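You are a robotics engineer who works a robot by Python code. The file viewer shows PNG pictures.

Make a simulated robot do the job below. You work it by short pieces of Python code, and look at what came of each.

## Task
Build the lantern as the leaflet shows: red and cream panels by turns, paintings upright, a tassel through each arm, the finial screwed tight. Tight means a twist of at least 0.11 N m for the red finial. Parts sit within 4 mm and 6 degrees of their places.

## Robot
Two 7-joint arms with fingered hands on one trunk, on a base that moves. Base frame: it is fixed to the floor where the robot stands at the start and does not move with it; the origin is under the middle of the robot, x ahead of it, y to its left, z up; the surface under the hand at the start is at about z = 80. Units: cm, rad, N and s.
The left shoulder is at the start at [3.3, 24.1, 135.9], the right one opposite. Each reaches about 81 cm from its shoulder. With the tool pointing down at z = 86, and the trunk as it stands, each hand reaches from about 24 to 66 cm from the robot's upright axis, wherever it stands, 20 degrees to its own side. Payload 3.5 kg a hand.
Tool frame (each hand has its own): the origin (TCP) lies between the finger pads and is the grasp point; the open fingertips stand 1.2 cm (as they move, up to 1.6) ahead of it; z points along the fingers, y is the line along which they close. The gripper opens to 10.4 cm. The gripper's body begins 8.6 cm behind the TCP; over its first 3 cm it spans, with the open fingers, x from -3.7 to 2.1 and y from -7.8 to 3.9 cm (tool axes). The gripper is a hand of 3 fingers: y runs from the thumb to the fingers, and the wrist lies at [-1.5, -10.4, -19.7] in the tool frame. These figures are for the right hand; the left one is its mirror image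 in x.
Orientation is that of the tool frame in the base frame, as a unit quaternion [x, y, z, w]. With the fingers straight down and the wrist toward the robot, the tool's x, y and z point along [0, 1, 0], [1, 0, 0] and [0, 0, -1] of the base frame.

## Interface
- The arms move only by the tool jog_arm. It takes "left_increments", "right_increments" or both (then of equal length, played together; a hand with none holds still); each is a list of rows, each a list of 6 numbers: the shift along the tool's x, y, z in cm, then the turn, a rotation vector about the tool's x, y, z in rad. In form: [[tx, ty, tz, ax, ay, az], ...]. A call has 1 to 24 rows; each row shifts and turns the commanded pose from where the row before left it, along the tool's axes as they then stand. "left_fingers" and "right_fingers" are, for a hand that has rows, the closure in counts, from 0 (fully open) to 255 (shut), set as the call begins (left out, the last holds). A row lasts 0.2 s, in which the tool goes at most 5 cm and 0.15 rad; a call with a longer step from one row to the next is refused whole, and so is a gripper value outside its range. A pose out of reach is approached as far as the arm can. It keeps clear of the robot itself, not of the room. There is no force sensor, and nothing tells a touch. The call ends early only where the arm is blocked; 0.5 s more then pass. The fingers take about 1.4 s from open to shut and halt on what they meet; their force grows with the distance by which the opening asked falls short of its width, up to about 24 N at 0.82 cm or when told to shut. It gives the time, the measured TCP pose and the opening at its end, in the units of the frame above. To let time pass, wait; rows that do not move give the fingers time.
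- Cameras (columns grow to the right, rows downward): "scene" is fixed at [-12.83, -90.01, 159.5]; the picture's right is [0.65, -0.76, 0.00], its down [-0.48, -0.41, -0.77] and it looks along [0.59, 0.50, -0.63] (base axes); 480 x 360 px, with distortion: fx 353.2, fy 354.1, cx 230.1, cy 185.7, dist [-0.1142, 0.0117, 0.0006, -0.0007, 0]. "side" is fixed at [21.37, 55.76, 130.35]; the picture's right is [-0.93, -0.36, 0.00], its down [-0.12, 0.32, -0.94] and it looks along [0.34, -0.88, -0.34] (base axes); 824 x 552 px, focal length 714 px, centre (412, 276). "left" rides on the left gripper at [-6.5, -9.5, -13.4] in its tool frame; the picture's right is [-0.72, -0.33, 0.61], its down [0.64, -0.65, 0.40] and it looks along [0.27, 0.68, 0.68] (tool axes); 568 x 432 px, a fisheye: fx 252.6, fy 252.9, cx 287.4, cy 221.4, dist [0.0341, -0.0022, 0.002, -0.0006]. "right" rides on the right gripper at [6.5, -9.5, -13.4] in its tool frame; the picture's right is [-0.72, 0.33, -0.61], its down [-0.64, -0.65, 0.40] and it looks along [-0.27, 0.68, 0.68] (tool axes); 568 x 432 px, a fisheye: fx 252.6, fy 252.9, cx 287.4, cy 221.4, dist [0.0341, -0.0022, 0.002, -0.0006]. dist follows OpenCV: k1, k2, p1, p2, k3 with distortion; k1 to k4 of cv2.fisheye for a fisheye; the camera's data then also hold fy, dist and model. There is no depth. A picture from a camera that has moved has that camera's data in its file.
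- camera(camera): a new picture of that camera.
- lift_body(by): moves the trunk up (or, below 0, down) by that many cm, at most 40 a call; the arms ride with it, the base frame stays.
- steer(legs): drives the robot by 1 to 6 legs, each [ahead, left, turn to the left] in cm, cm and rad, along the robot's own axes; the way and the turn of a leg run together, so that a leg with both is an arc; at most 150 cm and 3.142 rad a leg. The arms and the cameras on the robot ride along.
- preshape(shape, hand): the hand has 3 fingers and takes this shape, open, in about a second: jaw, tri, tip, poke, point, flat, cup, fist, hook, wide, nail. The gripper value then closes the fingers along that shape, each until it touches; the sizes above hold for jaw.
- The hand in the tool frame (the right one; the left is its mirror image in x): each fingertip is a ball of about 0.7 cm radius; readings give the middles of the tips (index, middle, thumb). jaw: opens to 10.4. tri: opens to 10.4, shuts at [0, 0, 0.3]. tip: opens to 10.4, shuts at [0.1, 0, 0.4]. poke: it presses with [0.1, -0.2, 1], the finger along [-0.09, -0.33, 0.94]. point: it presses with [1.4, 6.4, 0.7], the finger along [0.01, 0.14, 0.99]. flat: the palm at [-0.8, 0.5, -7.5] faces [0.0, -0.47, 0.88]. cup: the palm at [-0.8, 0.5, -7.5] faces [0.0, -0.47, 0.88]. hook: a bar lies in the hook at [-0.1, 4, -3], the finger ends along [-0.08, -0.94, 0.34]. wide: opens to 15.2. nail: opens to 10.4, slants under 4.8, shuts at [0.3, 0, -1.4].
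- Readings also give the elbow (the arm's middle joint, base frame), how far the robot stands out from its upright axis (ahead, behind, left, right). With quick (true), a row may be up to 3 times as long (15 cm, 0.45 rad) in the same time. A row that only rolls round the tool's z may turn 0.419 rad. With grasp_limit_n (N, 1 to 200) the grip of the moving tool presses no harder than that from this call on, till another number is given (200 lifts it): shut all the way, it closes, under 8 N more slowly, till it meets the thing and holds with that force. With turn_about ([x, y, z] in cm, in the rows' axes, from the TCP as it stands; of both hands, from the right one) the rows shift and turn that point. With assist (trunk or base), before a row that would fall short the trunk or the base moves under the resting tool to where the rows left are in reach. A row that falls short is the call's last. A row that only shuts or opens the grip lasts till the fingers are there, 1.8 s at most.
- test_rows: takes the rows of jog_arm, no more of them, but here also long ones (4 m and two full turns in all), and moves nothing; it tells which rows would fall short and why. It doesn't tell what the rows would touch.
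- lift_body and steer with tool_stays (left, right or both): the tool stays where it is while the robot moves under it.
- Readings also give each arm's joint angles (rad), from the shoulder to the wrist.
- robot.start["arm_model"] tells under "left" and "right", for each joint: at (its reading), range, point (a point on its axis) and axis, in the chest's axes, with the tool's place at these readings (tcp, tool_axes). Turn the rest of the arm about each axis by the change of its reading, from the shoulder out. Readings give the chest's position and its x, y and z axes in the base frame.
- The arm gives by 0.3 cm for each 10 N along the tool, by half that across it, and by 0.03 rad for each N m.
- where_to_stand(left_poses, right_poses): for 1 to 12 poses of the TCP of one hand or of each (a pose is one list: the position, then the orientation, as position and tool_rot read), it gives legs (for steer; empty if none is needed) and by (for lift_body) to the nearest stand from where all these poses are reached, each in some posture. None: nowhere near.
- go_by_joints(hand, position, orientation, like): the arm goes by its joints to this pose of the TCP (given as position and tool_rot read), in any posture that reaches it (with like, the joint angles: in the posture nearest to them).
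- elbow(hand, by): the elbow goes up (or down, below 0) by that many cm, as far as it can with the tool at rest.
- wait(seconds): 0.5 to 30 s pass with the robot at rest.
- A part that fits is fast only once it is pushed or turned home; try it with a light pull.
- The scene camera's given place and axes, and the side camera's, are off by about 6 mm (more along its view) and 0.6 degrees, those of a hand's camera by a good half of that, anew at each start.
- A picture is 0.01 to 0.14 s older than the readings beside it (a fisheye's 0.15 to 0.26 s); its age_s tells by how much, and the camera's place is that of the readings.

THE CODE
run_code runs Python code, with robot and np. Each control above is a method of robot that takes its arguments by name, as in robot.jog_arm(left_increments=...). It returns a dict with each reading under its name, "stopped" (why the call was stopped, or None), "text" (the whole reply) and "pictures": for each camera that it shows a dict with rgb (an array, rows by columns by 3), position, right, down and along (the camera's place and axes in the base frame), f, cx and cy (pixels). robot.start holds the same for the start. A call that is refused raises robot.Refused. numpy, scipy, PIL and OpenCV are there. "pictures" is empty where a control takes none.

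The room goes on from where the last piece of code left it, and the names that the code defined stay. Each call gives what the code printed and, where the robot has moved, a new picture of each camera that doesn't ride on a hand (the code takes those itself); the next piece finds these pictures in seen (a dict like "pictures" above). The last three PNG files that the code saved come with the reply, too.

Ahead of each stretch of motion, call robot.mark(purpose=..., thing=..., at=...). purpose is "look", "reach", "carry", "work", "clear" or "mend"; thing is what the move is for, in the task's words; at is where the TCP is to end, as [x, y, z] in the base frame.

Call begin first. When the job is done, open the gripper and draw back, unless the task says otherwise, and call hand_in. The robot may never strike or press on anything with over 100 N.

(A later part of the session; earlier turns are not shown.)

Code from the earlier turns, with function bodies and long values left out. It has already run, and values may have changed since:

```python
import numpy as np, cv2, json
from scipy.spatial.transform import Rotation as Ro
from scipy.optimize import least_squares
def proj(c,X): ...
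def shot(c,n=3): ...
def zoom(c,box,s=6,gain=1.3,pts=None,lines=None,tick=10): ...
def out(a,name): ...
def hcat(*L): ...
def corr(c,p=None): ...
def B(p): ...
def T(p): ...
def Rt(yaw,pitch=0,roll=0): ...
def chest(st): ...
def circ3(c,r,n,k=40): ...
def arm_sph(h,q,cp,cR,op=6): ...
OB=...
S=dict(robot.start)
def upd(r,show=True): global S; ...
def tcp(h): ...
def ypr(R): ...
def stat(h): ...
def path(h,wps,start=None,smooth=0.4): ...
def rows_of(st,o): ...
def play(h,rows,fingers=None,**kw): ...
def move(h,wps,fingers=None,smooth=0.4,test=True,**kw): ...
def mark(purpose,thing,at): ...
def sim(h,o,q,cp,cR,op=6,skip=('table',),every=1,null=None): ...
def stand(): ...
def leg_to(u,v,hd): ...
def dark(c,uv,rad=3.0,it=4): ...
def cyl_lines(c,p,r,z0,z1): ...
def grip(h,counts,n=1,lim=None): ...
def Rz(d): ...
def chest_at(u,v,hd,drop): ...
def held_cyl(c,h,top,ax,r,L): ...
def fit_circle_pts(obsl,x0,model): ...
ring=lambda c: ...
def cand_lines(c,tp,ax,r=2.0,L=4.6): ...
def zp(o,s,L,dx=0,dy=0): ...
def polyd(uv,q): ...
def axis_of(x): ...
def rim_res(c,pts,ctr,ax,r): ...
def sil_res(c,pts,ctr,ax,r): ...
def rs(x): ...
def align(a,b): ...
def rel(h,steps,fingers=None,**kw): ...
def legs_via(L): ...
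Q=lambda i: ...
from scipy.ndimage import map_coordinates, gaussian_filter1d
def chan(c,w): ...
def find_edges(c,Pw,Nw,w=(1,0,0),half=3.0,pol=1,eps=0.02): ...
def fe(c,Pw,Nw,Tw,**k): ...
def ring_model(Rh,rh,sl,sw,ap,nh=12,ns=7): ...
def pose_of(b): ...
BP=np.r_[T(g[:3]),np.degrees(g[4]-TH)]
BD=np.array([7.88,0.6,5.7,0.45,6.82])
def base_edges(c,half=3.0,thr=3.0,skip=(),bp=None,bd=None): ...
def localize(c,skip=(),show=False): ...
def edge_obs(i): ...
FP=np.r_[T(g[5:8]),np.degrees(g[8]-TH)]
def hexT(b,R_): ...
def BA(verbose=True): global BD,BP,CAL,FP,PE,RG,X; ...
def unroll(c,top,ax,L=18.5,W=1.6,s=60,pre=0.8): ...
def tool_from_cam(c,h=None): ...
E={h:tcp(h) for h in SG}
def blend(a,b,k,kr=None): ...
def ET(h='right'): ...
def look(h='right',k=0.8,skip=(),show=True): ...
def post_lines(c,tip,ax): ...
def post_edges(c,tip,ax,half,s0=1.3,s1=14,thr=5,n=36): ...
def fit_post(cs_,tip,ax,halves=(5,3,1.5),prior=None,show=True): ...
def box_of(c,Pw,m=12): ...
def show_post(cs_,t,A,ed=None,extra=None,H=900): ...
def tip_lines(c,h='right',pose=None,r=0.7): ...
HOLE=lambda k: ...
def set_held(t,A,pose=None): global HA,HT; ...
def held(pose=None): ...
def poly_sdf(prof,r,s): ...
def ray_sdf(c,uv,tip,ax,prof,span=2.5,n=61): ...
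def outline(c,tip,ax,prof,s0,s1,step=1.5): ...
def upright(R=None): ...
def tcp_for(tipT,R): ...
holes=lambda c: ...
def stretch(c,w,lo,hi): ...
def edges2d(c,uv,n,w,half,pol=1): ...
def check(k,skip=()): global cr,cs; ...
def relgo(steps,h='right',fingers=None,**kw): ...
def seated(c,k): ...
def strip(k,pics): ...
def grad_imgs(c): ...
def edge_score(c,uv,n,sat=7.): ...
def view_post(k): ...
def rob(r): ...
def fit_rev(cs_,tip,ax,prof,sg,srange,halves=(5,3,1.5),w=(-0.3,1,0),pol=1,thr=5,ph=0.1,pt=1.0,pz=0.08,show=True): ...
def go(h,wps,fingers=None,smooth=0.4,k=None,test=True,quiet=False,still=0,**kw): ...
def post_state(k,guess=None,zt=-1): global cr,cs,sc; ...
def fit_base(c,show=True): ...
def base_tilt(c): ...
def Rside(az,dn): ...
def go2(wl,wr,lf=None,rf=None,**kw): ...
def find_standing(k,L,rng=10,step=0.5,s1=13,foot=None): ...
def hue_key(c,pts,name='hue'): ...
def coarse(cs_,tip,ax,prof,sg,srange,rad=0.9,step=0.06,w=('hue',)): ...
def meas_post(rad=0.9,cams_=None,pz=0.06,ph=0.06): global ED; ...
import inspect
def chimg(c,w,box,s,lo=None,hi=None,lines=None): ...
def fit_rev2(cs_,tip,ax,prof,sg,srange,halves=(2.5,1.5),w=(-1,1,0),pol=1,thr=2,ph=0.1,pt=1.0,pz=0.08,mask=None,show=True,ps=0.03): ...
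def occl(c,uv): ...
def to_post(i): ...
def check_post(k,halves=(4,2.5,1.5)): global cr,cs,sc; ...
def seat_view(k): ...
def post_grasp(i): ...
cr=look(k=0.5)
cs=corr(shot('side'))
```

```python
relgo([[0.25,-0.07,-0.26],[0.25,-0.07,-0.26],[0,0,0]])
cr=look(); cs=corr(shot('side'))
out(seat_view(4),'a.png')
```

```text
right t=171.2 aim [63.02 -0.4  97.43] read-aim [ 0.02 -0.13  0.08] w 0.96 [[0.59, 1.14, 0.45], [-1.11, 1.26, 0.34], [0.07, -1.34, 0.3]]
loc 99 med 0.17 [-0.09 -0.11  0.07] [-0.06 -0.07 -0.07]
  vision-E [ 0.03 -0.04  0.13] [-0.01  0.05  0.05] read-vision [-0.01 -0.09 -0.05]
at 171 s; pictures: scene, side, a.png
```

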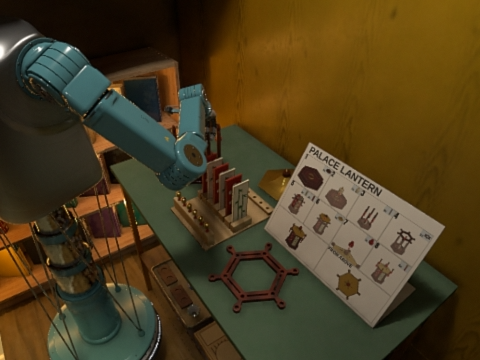

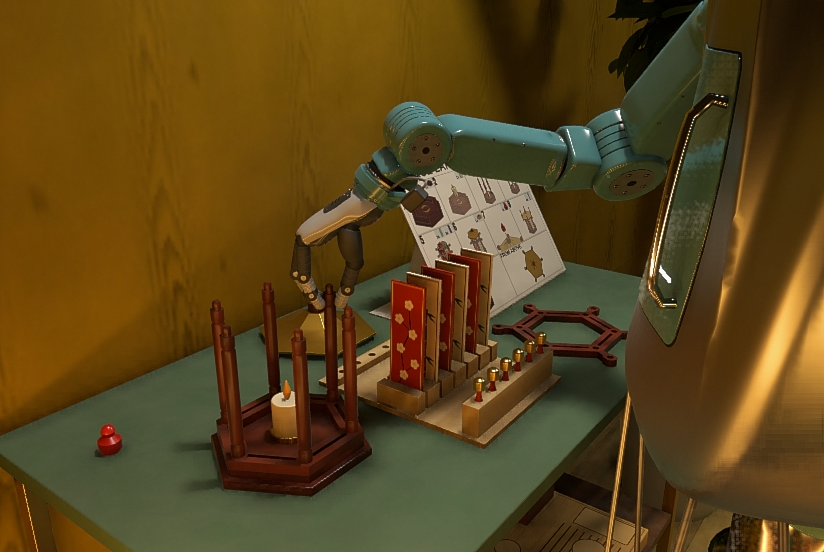

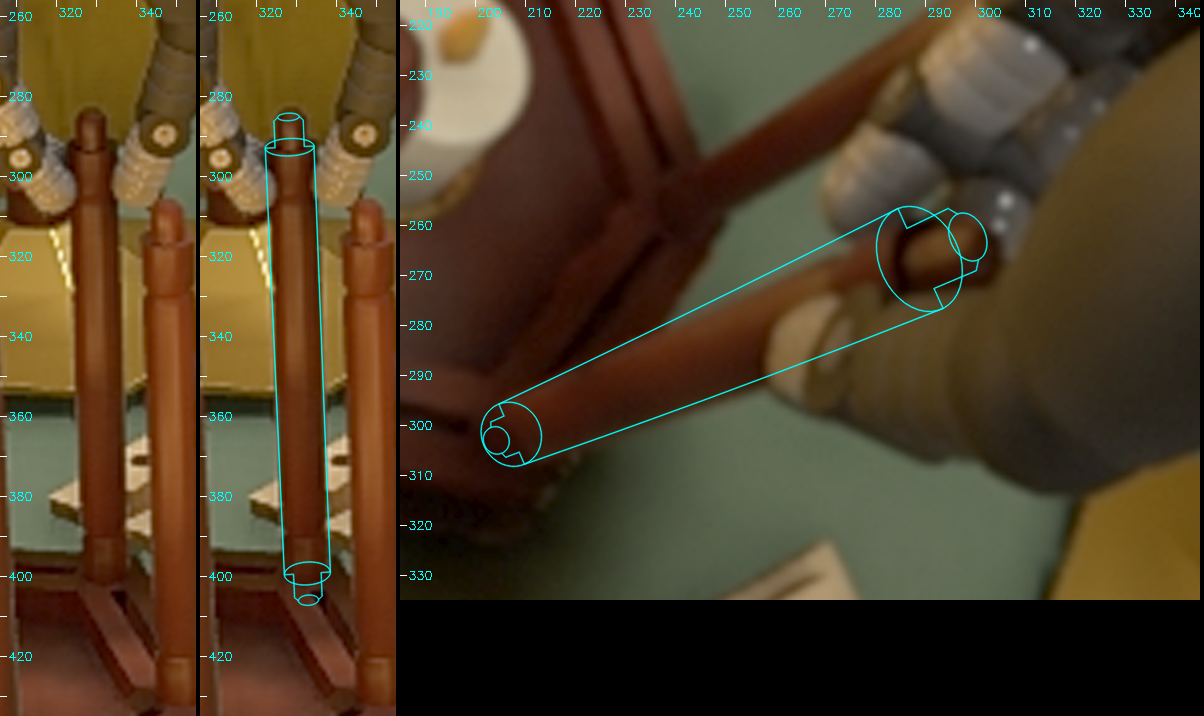

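```python
print(list(OB.keys())); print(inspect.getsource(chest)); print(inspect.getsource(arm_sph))
cp,cR=chest(S); q=np.array(S['right_joint angles'])
p=T(E['right'][0])
FG=np.array([FP[0]+6.82,FP[1],80.9])
st,o=path('right',[(p+[0,0,4],None,2),(np.array([58,-33,102.5]),Rt(8),4.5),(FG+[0,0,12],Rt(0),4),(FG,Rt(0),3)],start=E['right'])
q1=sim('right',o,q,cp,cR,skip=('table','rarm'),every=2)
st,o=path('right',[(FG+[0,0,22],None,3),(np.array([70.2,7.1,103]),Rt(-1.2),4),(np.array([70.2,7.1,99]),None,3)],start=(B(FG),Rt(0)))
q2=sim('right',o,q1,cp,cR,skip=('table','rarm'),every=3)
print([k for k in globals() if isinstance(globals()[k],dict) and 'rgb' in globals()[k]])
```

```text
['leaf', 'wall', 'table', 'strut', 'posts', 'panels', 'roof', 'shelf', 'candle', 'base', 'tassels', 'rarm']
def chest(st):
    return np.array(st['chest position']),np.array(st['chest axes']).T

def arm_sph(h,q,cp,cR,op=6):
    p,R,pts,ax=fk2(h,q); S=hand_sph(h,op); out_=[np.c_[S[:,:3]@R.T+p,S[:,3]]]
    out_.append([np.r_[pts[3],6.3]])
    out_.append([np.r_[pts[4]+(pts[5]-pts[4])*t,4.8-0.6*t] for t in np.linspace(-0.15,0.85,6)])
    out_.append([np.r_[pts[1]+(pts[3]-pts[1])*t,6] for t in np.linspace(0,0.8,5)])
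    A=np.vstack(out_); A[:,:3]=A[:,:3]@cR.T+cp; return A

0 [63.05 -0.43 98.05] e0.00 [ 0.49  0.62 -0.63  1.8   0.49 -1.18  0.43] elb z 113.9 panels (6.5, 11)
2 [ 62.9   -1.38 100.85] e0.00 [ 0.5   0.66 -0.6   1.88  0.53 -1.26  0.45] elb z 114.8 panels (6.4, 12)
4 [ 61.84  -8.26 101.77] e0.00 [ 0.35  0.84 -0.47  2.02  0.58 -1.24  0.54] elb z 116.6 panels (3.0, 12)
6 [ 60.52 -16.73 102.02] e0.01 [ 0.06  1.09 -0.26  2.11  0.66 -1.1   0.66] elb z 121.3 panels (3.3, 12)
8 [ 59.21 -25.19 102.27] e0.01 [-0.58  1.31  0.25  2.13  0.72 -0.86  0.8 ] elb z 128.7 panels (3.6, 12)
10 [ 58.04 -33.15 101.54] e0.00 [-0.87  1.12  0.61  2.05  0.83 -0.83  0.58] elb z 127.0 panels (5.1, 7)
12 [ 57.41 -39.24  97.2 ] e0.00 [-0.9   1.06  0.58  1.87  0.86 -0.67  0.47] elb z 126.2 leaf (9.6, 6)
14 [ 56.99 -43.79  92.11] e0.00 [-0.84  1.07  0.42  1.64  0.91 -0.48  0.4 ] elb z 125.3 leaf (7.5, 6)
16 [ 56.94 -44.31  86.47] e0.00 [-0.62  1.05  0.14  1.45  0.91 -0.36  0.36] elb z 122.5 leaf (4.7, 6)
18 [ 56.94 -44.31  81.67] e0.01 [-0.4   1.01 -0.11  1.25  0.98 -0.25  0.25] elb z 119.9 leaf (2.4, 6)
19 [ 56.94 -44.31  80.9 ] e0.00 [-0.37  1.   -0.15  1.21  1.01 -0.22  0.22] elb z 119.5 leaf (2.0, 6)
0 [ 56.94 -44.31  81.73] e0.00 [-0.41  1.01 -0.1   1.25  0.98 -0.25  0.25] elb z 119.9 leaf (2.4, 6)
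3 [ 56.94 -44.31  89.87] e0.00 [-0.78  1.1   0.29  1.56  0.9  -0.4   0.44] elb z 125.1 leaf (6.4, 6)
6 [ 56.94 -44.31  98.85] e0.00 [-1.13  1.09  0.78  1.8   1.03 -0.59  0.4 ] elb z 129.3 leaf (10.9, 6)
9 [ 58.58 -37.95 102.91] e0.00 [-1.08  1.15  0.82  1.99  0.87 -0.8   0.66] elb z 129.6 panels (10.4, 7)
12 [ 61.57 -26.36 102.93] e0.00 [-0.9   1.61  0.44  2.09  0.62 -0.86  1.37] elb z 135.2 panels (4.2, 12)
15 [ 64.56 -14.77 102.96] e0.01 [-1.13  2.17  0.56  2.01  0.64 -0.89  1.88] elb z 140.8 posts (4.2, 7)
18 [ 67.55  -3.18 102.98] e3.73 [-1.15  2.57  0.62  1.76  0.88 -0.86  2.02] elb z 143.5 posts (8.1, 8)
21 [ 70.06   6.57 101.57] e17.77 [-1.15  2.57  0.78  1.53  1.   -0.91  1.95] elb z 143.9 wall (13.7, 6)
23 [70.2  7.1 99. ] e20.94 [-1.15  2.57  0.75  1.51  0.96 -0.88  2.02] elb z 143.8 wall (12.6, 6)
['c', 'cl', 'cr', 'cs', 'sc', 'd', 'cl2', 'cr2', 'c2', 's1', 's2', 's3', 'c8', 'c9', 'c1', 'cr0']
at 171 s; pictures: none, as the robot has not moved
```

```python
def test_way(h,poses,start=None):
    st=start or E[h]; rows=rows_of(st,[(B(p),R) for p,R in poses])
    r=robot.test_rows(**{h+'_increments':rows}); return r['text']
p=T(E['right'][0])
for yp,yq in [(0,-1.2),(0,58.8)]:
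    e=np.array([np.cos(np.radians(yq)),np.sin(np.radians(yq)),0]); FG=np.array([FP[0]+6.82,FP[1],80.9]); PG=np.r_[BP[:2],99]+6.82*e
    print(test_way('right',[(p+[0,0,4],E['right'][1]),(np.array([58,-33,102.5]),Rt(8)),(FG+[0,0,12],Rt(0)),(FG,Rt(0)),(FG+[0,0,22],Rt(0)),(PG+[0,0,4],Rt(yq)),(PG,Rt(yq))]))
cs=corr(shot('side')); sc=corr(shot('scene'))
out(hcat(zoom(cs,(485,295,640,375),6,1.6),zoom(sc,(200,235,305,320),6,1.8)),'a.png')
```

```text
every row is in reach
right fingertips at the last pose, as now bent (base frame): [[70.9, -11.1, 98.7], [70.5, -12.7, 98.7], [68.3, -10.9, 98.8]]
every row is in reach
right fingertips at the last pose, as now bent (base frame): [[68.4, -3.4, 98.7], [69.6, -4.6, 98.7], [66.9, -5.5, 98.8]]
at 171 s; pictures: scene, side, a.png
```

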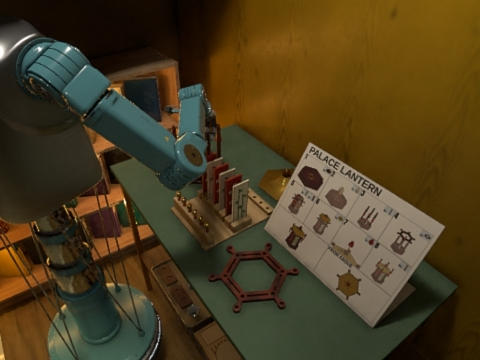

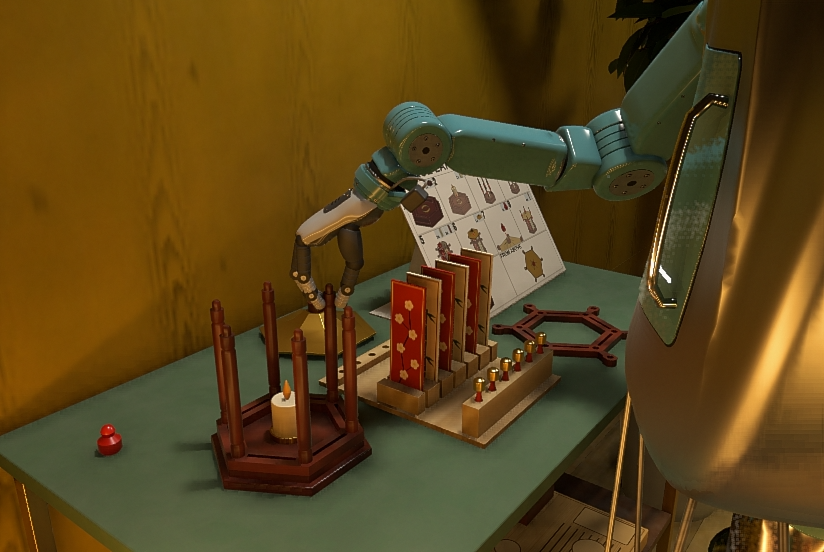

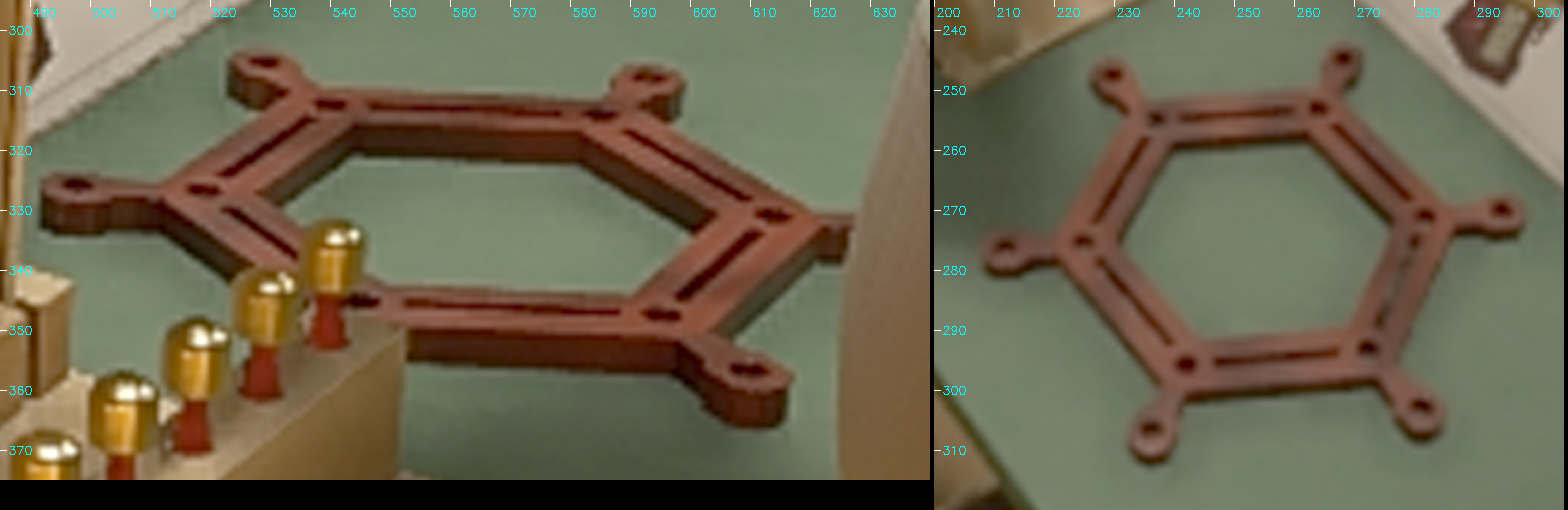

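```python
mark('clear','post',T(E['right'][0])+[0,0,4])
grip('right',175,1)
PLACED=[0,1,2,3,4,5]
p=T(E['right'][0]); FG=np.array([FP[0]+6.82,FP[1]+0.2,80.85])
mark('reach','top frame',FG)
go('right',[(p+[0,0,3.7],None,2)],quiet=True)
go('right',[(np.array([61.5,-8,102.3]),Rt(28),4.5),(np.array([58,-32,102.3]),Rt(6),4.8),(FG+[0,1,14],Rt(0),4.5),(FG+[0,0,6.5],Rt(0),3.5)],fingers=150,still=1)
cr=corr(shot('right')); cs=corr(shot('side')); sc=corr(shot('scene'))
out(cv2.resize(cr['rgb'],None,fx=2,fy=2,interpolation=cv2.INTER_CUBIC),'a.png')
```

```text
right t=172.5 width 3.05 [[0.68, 2.3, 0.4], [-1.07, 2.31, 0.39], [-0.02, -2.51, 0.34]]
right t=177.3 aim [ 56.94 -44.11  87.35] read-aim [-0.03  0.16  0.07] [0.23 0.11 0.04] w 4.0 q [-0.62  0.95  0.28  1.49  0.94 -0.47  0.21] elb [ 21.83 -45.77 120.45]
at 177 s; pictures: scene, side, a.png
```

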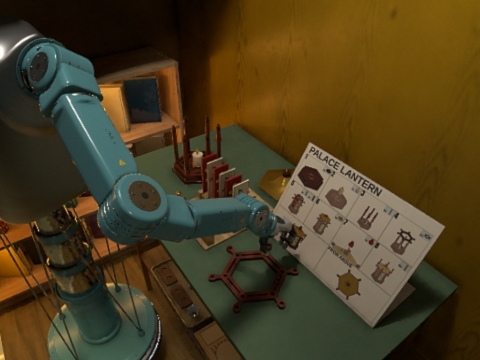

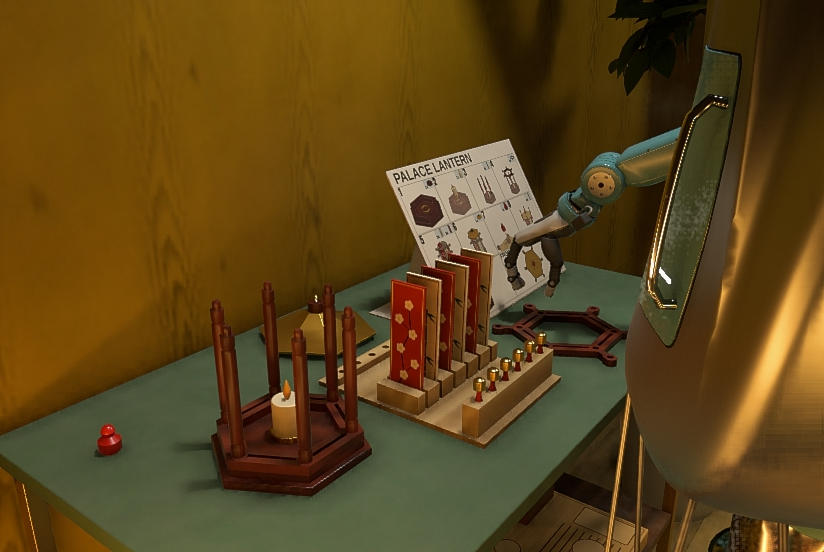

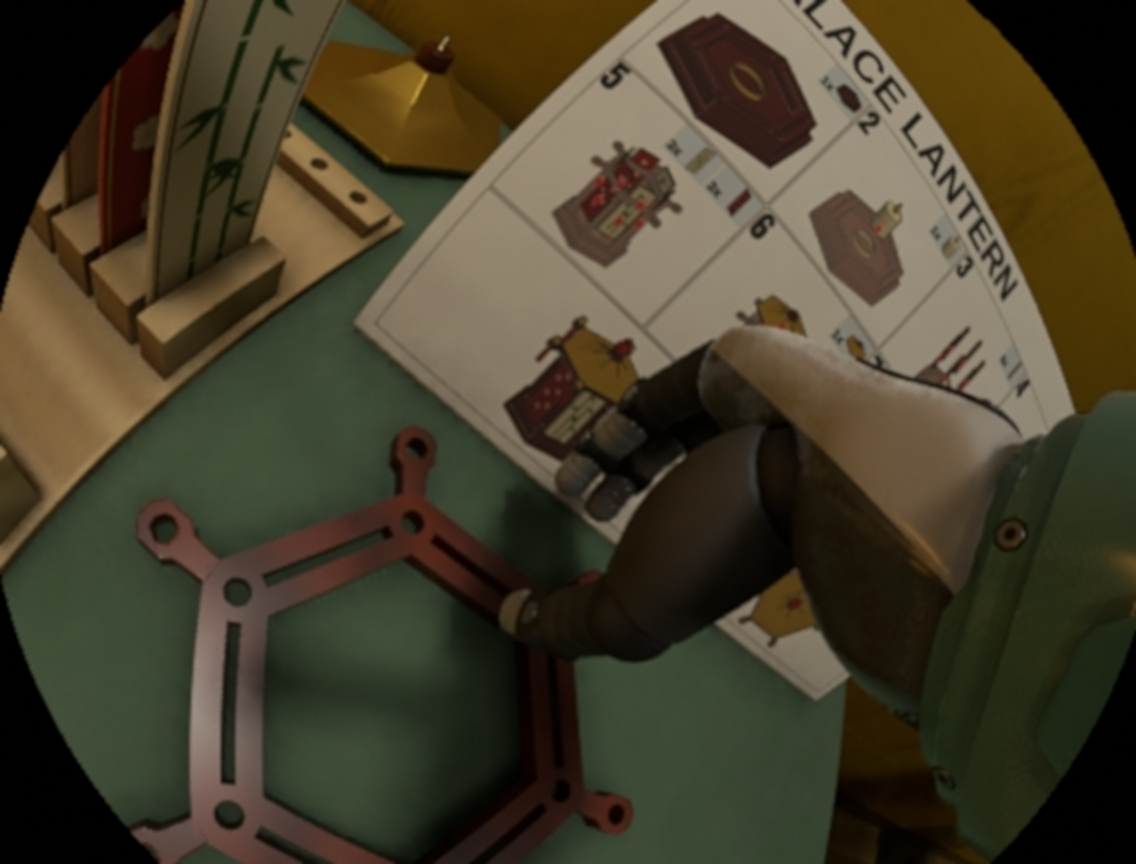

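```python
FD=np.array([5.82,7.82,11.43,0.5,1.05,1.0])  # inner apothem, outer apothem, arm hole radius pos, arm hole r, arm ring r, thickness
def frame_model(fd):
    Pm,Nm,Tm,I=ring_model(*BD); P=[Pm];N=[Nm];II=[I]
    for k in range(6):
        a=k*np.pi/3; r_=np.array([np.cos(a),np.sin(a),0]); t=np.arange(12)*2*np.pi/12; n=np.c_[np.cos(t),np.sin(t),0*t]
        P.append(fd[2]*r_+fd[3]*n); N.append(n); II.append([18+k]*12)
        t=a+np.linspace(-2.0,2.0,11); n=np.c_[np.cos(t),np.sin(t),0*t]; P.append(fd[2]*r_+fd[4]*n); N.append(-n); II.append([24+k]*11)
        a+=np.pi/6; e=np.array([np.cos(a),np.sin(a),0]); t=np.array([-e[1],e[0],0])
        P.append(e*fd[0]+np.linspace(-2.9,2.9,9)[:,None]*t); N.append(np.tile(e,(9,1))); II.append([30+k]*9)
        P.append(e*fd[1]+np.linspace(-3.4,3.4,9)[:,None]*t); N.append(np.tile(-e,(9,1))); II.append([36+k]*9)
    N=np.vstack(N); return np.vstack(P),N,np.cross([0,0,1],N),np.concatenate(II)
def frame_pts(c,pose,fd):
    p,R=pose; Pm,Nm,Tm,I=frame_model(fd); Pw=Pm@R.T+p; Nw=Nm@R.T
    wall=((c['position']-Pw)*Nw).sum(1)<0      # side wall faces the camera
    low=wall&(I>=24)
    Pw=Pw-low[:,None]*fd[5]*R[:,2]
    return Pw,Nw,Tm@R.T,I,low
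def frame_lines(c,pose,fd=None,bottom=False):
    fd=FD if fd is None else fd; p,R=pose; Pm,Nm,Tm,I=frame_model(fd); L=[]
    for dz in ([0,-fd[5]] if bottom else [0]):
        Pw=(Pm+[0,0,dz])@R.T+p
        for k in list(range(6))+list(range(18,42)):
            q=Pw[I==k]; q=np.vstack([q,q[:1]]) if k<24 else q; L.append((proj(c,q),(0,255,255) if dz==0 else (255,0,255)))
        if dz==0:
            for k in range(6,12): q=Pw[I==k]; L+= [proj(c,q[:7]),proj(c,q[7:])]
    return L
def fit_frame(cams,pose,fd=None,free_d=False,halves=(5,3,1.5),sp=(1,1,1,.1,.1,.1),mask=None,thr=2.5,show=True):
    fd=(FD if fd is None else fd).copy(); x=np.zeros(12); p0,R0=pose; sp=np.array(sp)
    def mk(x): return (p0+x[:3],Ro.from_rotvec(x[3:6]).as_matrix()@R0),fd+(x[6:] if free_d else 0)
    for half in halves:
        D=[]
        for c in cams:
            Pw,Nw,Tw,I,low=frame_pts(c,*mk(x)); hf=half if c['name'] in('left','right') else min(half,2.5)
            e,n,b=fe(c,Pw,Nw,Tw,half=hf,w=(1,-0.85,0)); H_,W_=c['rgb'].shape[:2]
            q=e+1.5*n; col=np.stack([map_coordinates(c['rgb'][...,k].astype(float),[q[:,1],q[:,0]],order=1,mode='nearest') for k in range(3)],1)
            ok=(b>thr)&(col[:,0]>1.15*col[:,1])&(col[:,2]>0.55*col[:,1])&(e[:,0]>2)&(e[:,1]>2)&(e[:,0]<W_-3)&(e[:,1]<H_-3)
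            if c['name'] not in('left','right'): ok&=I>=24
            if mask is not None: ok&=mask(c,e,I)
            D.append((c,np.where(ok)[0],e[ok],n[ok]))
        def f(x):
            o=[]
            for c,idx,e,n in D: o.append(rob(((proj(c,frame_pts(c,*mk(x))[0][idx])-e)*n).sum(1)/0.5))
            return np.r_[np.concatenate(o)*0.6,x[:6]/sp,x[6:]/0.3]
        s=least_squares(f,x,x_scale=np.r_[sp,[.3]*6]); x=s.x
    (p,R),d=mk(x); sd=np.sqrt(np.diag(np.linalg.inv(s.jac.T@s.jac)))
    if show:
        res=[np.median(np.abs(((proj(c,frame_pts(c,(p,R),d)[0][idx])-e)*n).sum(1))) for c,idx,e,n in D]
        xx=T(R[:,0]); print('frame',T(p),'yaw %.2f'%np.degrees(np.arctan2(xx[1],xx[0])),'tilt',np.degrees(T(R[:,2])[:2]),'n',[len(q[1]) for q in D],'res',np.array(res),'sd',sd[:3],np.degrees(sd[3:6]),d if free_d else '')
    return (p,R),d,D
fp,fd,D=fit_frame([cr],pose_of(FP),free_d=True)
out(zoom(cr,(50,200,330,432),4,1.5,lines=frame_lines(cr,fp,fd,True),pts=D[0][2]),'a.png')
```

```text
frame [ 50.11 -44.28  80.87] yaw 29.93 tilt [ 0.09 -0.1 ] n [252] res [0.16] sd [0.01 0.01 0.03] [0.18 0.23 0.06] [ 5.61  8.14 11.45  0.5   1.06  0.07]
at 177 s; pictures: a.png
```

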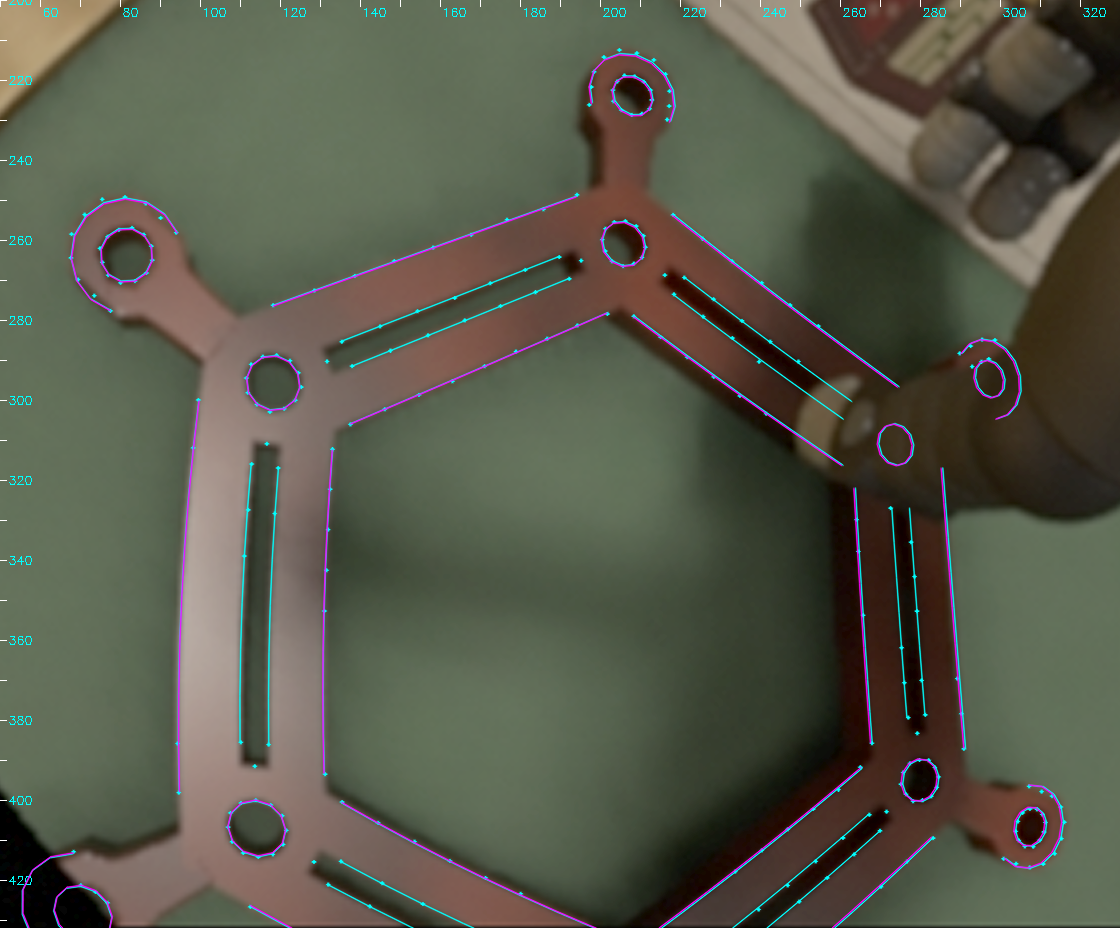

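```python
FD=np.array([5.62,8.12,11.45,0.5,1.06,0.0]); THF=1.0
fp,_,D=fit_frame([cr],fp)
print(T(E['right'][0]),T(tool_from_cam(cr)[0]))
E['right']=tool_from_cam(cr)
fc=T(fp[0]); FG=np.array([fc[0]+6.87,fc[1]+0.15,fc[2]+0.12])
go('right',[(FG+[0,0,1.3],Rt(-0.07),2.2),(FG,None,0.7)],still=1,k=0)
cr=corr(shot('right')); cs=corr(shot('side')); sc=corr(shot('scene'))
p_,R_=tool_from_cam(cr)
fp2,_,D=fit_frame([cr],fp)
print('frame in tool',R_.T@(fp2[0]-p_),S['right_fingertips'])
fd1=FD.copy(); fd1[5]=THF
out(zoom(cr,(60,170,380,432),4,1.5,lines=frame_lines(cr,fp2,fd1,True)),'a.png')
out(hcat(zoom(cs,(485,275,600,355),7,1.6),zoom(sc,(235,225,305,295),8,1.8)),'b.png')
```

```text
frame [ 50.11 -44.28  80.86] yaw 29.93 tilt [ 0.06 -0.1 ] n [252] res [0.18] sd [0.01 0.01 0.02] [0.18 0.23 0.06] 
[ 56.99 -44.04  87.33] [ 56.87 -44.06  87.32]
right t=179.3 aim [ 56.98 -44.13  80.98] read-aim [ 0.1  -0.24  0.32] [-0.46 -0.22  0.02] w 4.32 q [-0.39  0.9   0.03  1.23  1.03 -0.33  0.04] elb [ 24.44 -43.83 117.37]
frame [ 50.02 -44.45  81.05] yaw 29.91 tilt [-0.1  -0.02] n [200] res [0.22] sd [0.01 0.01 0.02] [0.16 0.17 0.06] 
frame in tool [ 0.04 -7.07  0.16] [[0.58, 2.8, 0.48], [-1.03, 2.8, 0.35], [0.05, -2.94, 0.33]]
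at 179 s; pictures: scene, side, a.png, b.png
```

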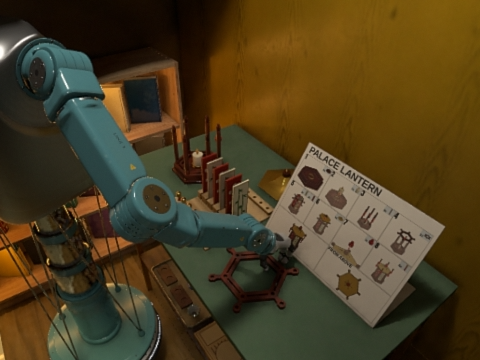

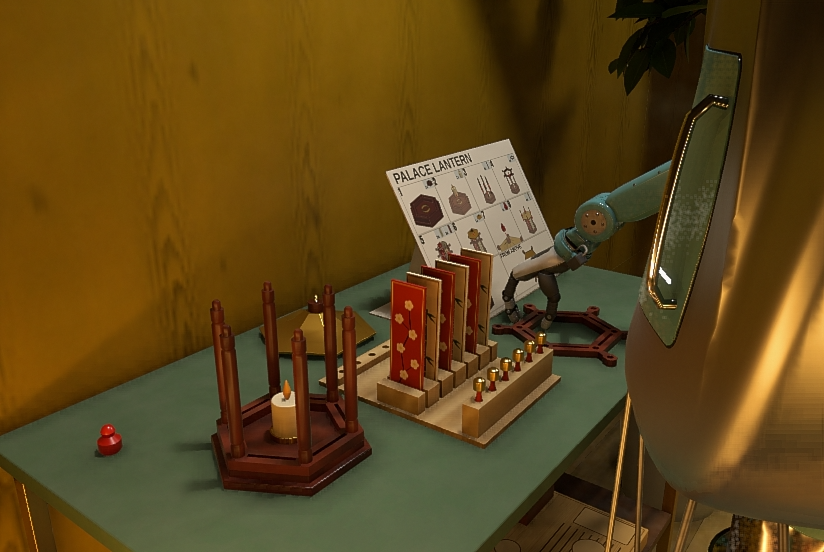

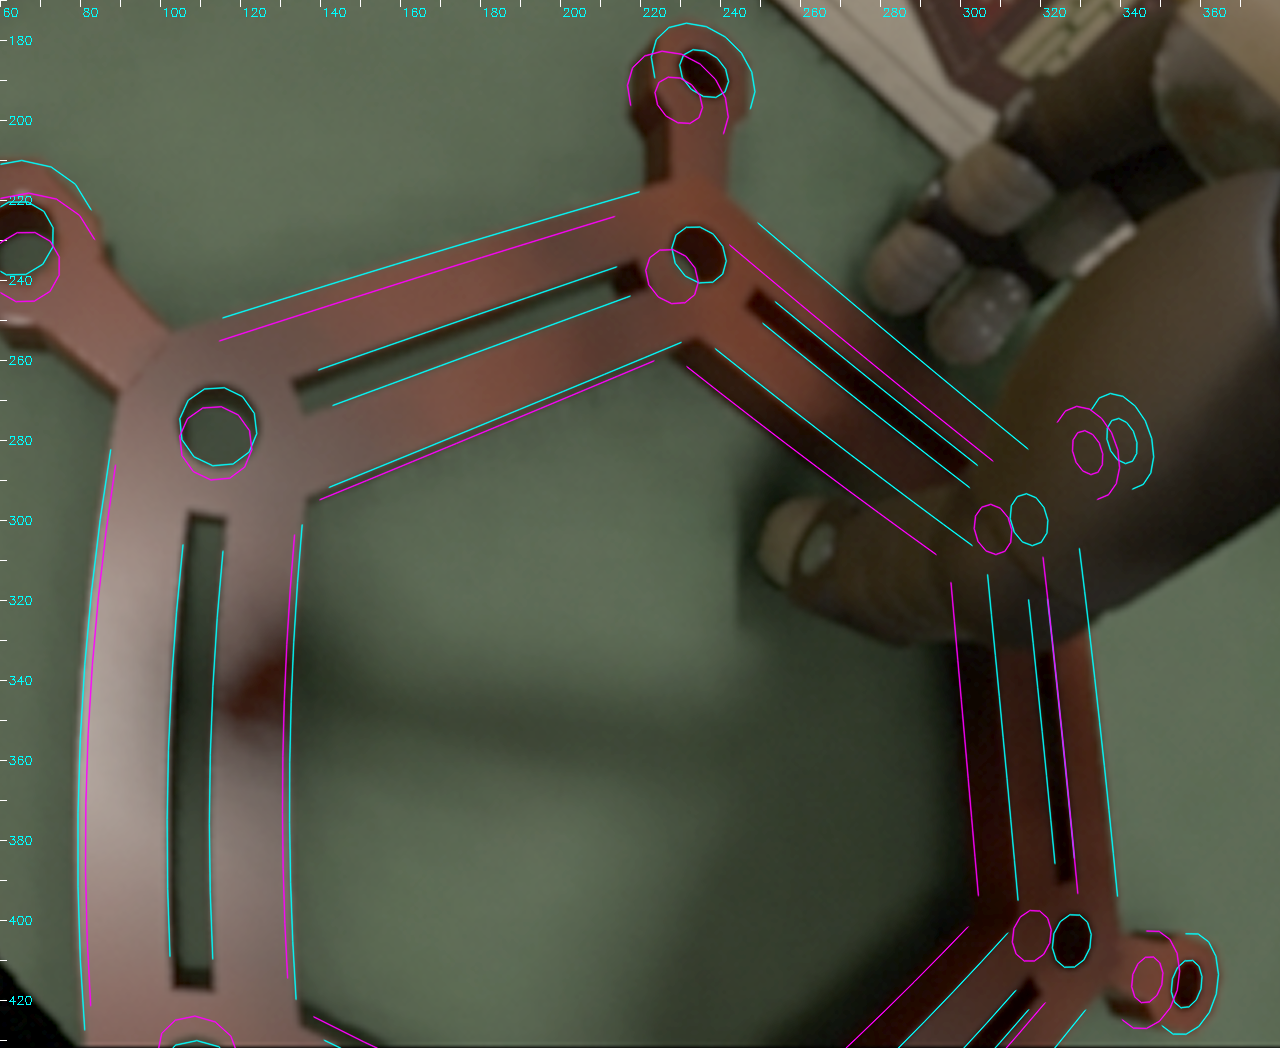

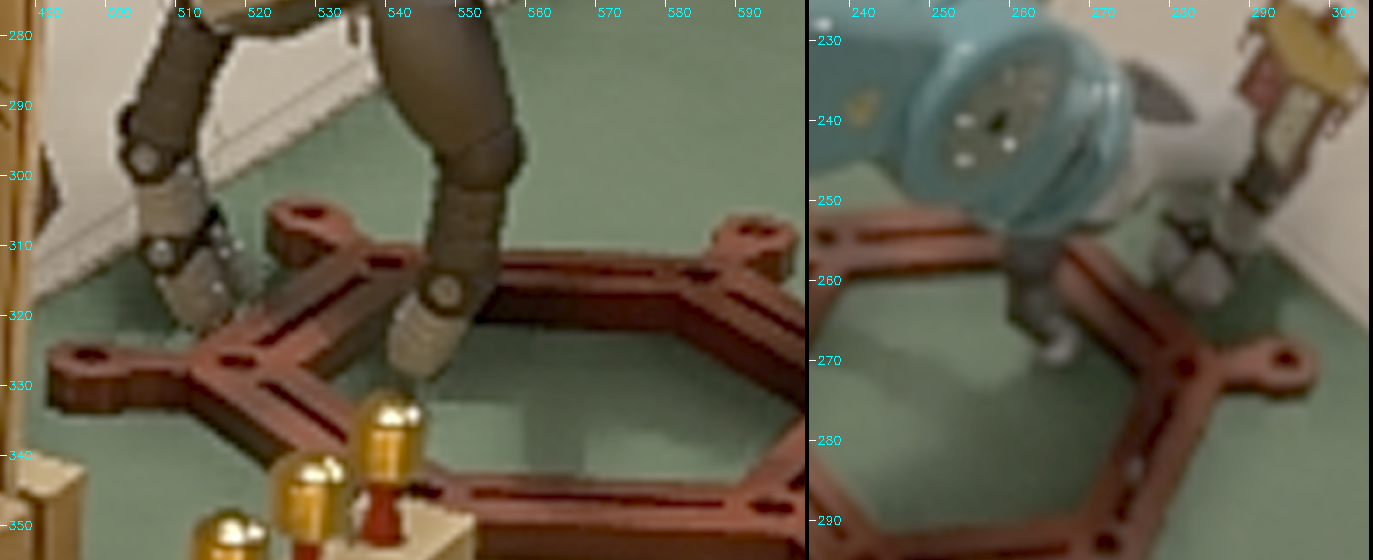

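```python
relgo([[-0.13,0.15,-0.17]])
grip('right',211,1)
cr=corr(shot('right')); cs=corr(shot('side')); sc=corr(shot('scene'))
p_,R_=tool_from_cam(cr)
fp2,_,D=fit_frame([cr],fp2)
print('frame in tool',R_.T@(fp2[0]-p_),R_.T@fp2[1][:,2],S['right_fingertips'])
out(zoom(cr,(160,170,380,380),5,1.8,lines=frame_lines(cr,fp2,fd1,True)),'a.png')
out(hcat(zoom(cs,(485,275,600,355),7,1.6),zoom(sc,(235,225,305,295),8,1.8)),'b.png')
```

```text
right t=180.0 aim [ 56.85 -43.98  80.81] read-aim [ 0.08 -0.24  0.35] w 4.18 [[0.58, 2.8, 0.48], [-1.03, 2.8, 0.35], [-0.09, -2.7, 0.26]]
right t=180.7 width 2.81 [[0.59, 1.57, 0.23], [-1.11, 1.96, 0.28], [0.15, -1.31, 0.1]]
frame [ 50.09 -44.26  80.79] yaw 30.07 tilt [ 0.13 -0.09] n [210] res [0.19] sd [0.01 0.01 0.02] [0.15 0.17 0.06] 
frame in tool [-0.11 -6.93  0.16] [-0.01  0.01 -1.  ] [[0.59, 1.57, 0.23], [-1.11, 1.96, 0.28], [0.15, -1.31, 0.1]]
at 181 s; pictures: scene, side, a.png, b.png
```

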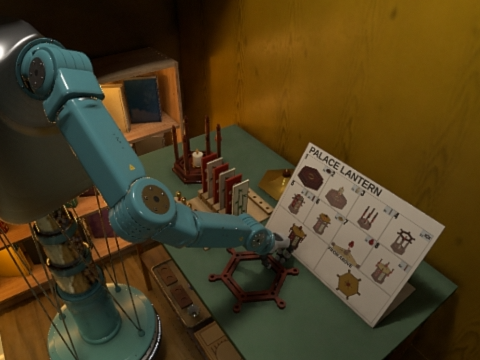

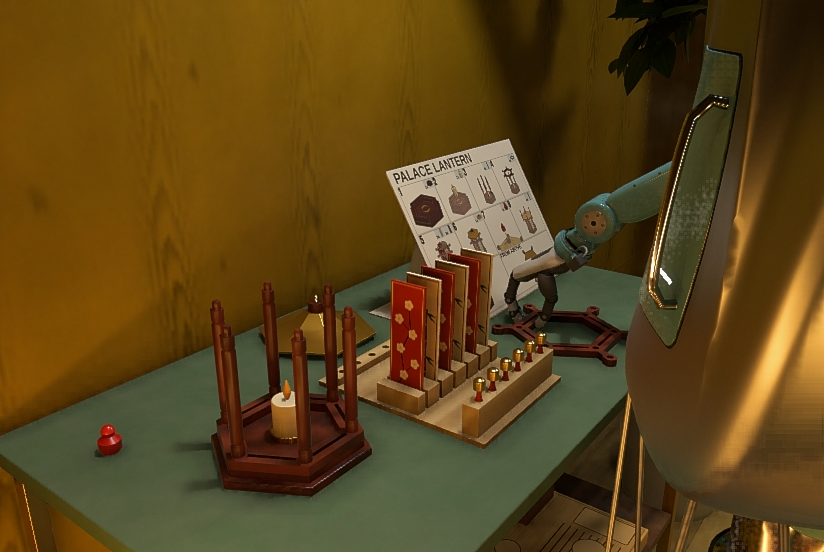

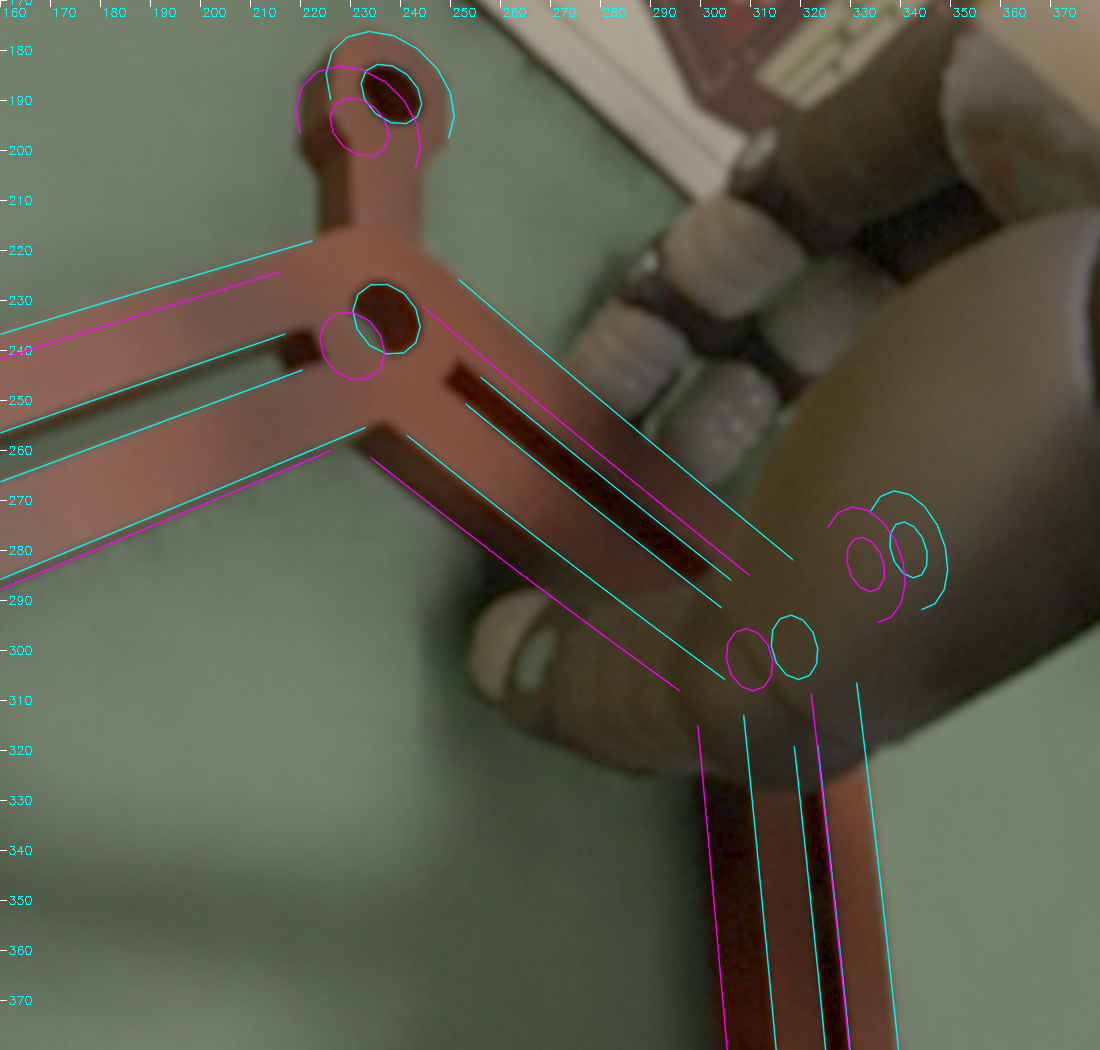

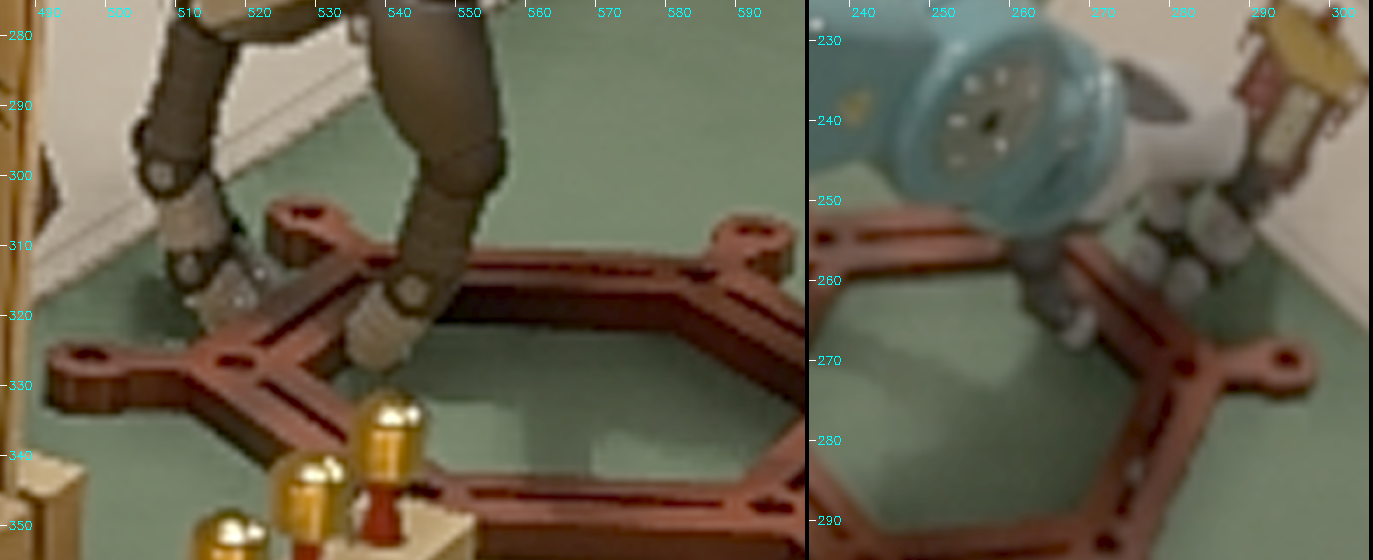

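```python
cr=corr(shot('right')); cs=corr(shot('side')); sc=corr(shot('scene'))
p_,R_=tool_from_cam(cr)
fp2,_,D=fit_frame([cr],fp2)
def ball(c,ctr,r):
    d=ctr-c['position']; d/=np.linalg.norm(d); return proj(c,circ3(ctr,r,d))
L=[(ball(cr,p_+R_@np.array(t),0.7),(255,255,0)) for t in ([0,-2.0,0.4],[0.6,1.9,0.45],[-1.1,1.9,0.45])]
L2=[(ball(cs,p_+R_@np.array(t),0.7),(255,255,0)) for t in ([0,-2.0,0.4],[0.6,1.9,0.45],[-1.1,1.9,0.45])]
out(hcat(zoom(cr,(235,215,335,325),8,2.2,lines=frame_lines(cr,fp2,fd1,True)+L),zoom(cs,(500,295,560,340),12,1.8,lines=L2+frame_lines(cs,fp2,fd1,True))),'a.png')
```

```text
frame [ 50.09 -44.26  80.79] yaw 30.08 tilt [ 0.13 -0.11] n [210] res [0.21] sd [0.01 0.01 0.02] [0.15 0.16 0.06]
at 181 s; pictures: a.png
```

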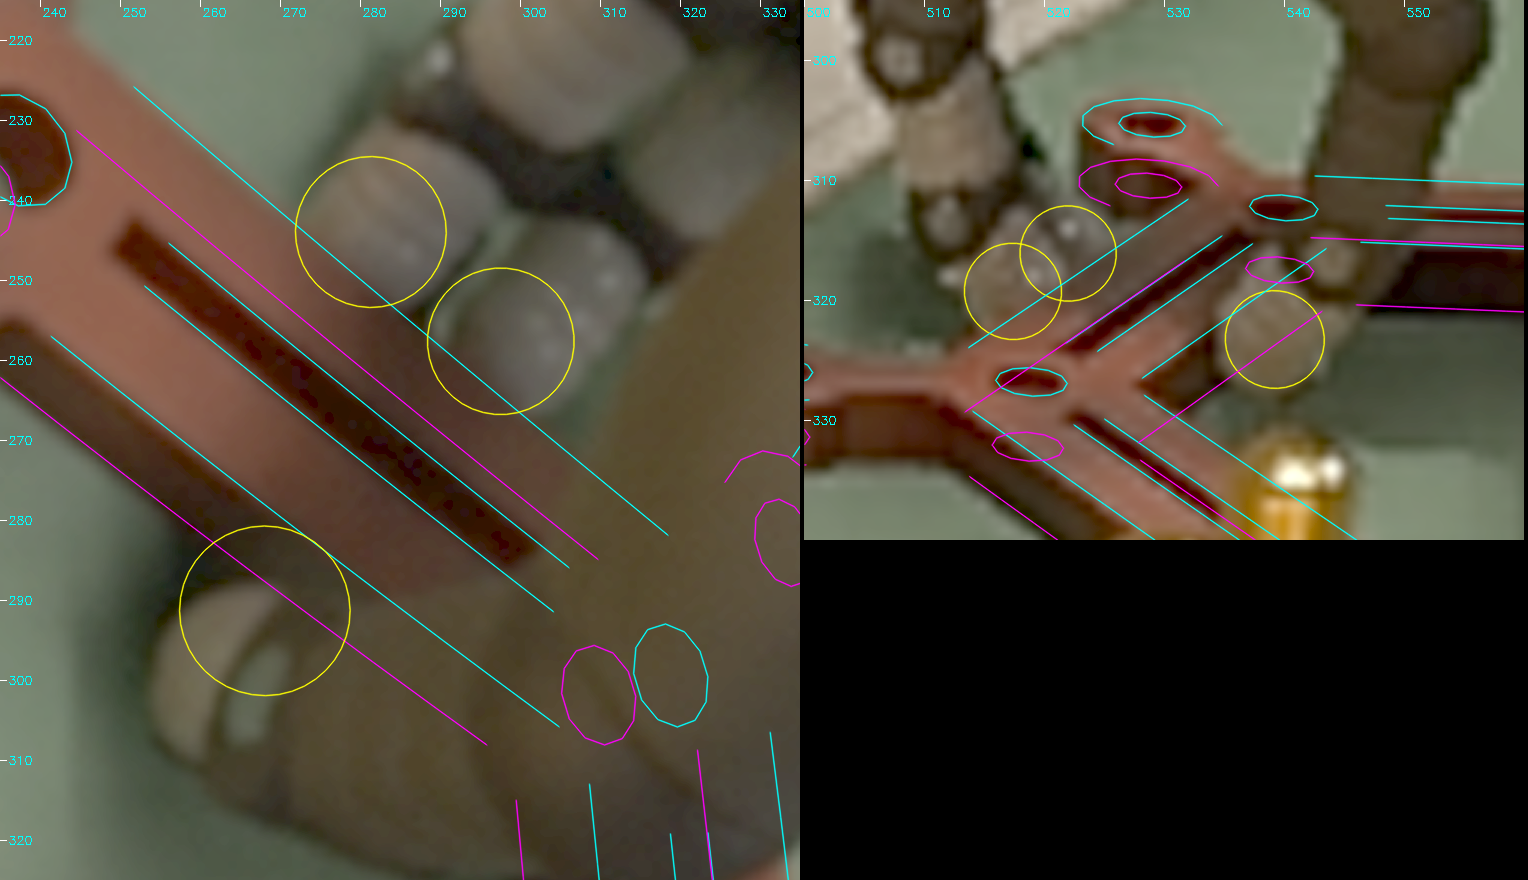

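```python
PG=np.r_[BP[:2],98.9]+6.87*np.array([np.cos(np.radians(-1.2)),np.sin(np.radians(-1.2)),0])
mark('carry','top frame',PG)
relgo([[0,0,0.4],[0,0,0.8],[0,0,1.0],[0,0,0.8],[0,0,0]])
def frame_check(guess=None,halves=(5,3,1.5),loc=False):
    global cr,cs,sc,FH
    cr=look() if loc else corr(shot('right')); cs=corr(shot('side')); sc=corr(shot('scene'))
    p_,R_=tool_from_cam(cr)
    fp_,_,D=fit_frame([cr],(p_+R_@FH[0],R_@FH[1]) if guess is None else guess,halves=halves)
    FH=(R_.T@(fp_[0]-p_),R_.T@fp_[1]); xx=FH[1][:,0]
    print('in tool',FH[0],'tilt',np.degrees(FH[1][:2,2]),'yaw %.2f'%np.degrees(np.arctan2(xx[0],xx[1])),'bar z %.2f'%(FH[0][2]+FH[0][1]*FH[1][1,2]/FH[1][2,2]))
    return fp_
FH=(R_.T@(fp2[0]-p_),R_.T@fp2[1])
fp3=frame_check(halves=(8,5,3,1.5))
out(zoom(cr,(60,170,380,432),4,1.6,lines=frame_lines(cr,fp3,fd1)),'a.png')
out(hcat(zoom(cs,(485,255,640,365),6,1.6,lines=frame_lines(cs,fp3,fd1))),'b.png')
```

```text
right t=182.2 aim [ 56.85 -43.98  83.81] read-aim [ 0.02 -0.18 -0.03] w 1.79 [[0.56, 1.46, 0.29], [-1.13, 1.63, 0.44], [-0.04, -1.31, 0.18]]
frame [ 49.81 -44.32  83.74] yaw 30.39 tilt [ 0.49 -2.08] n [26] res [0.27] sd [0.03 0.02 0.1 ] [1.14 0.77 0.22] 
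in tool [-0.08 -7.12  0.15] tilt [-2.3   0.44] yaw 30.34 bar z 0.21
at 182 s; pictures: scene, side, a.png, b.png
```

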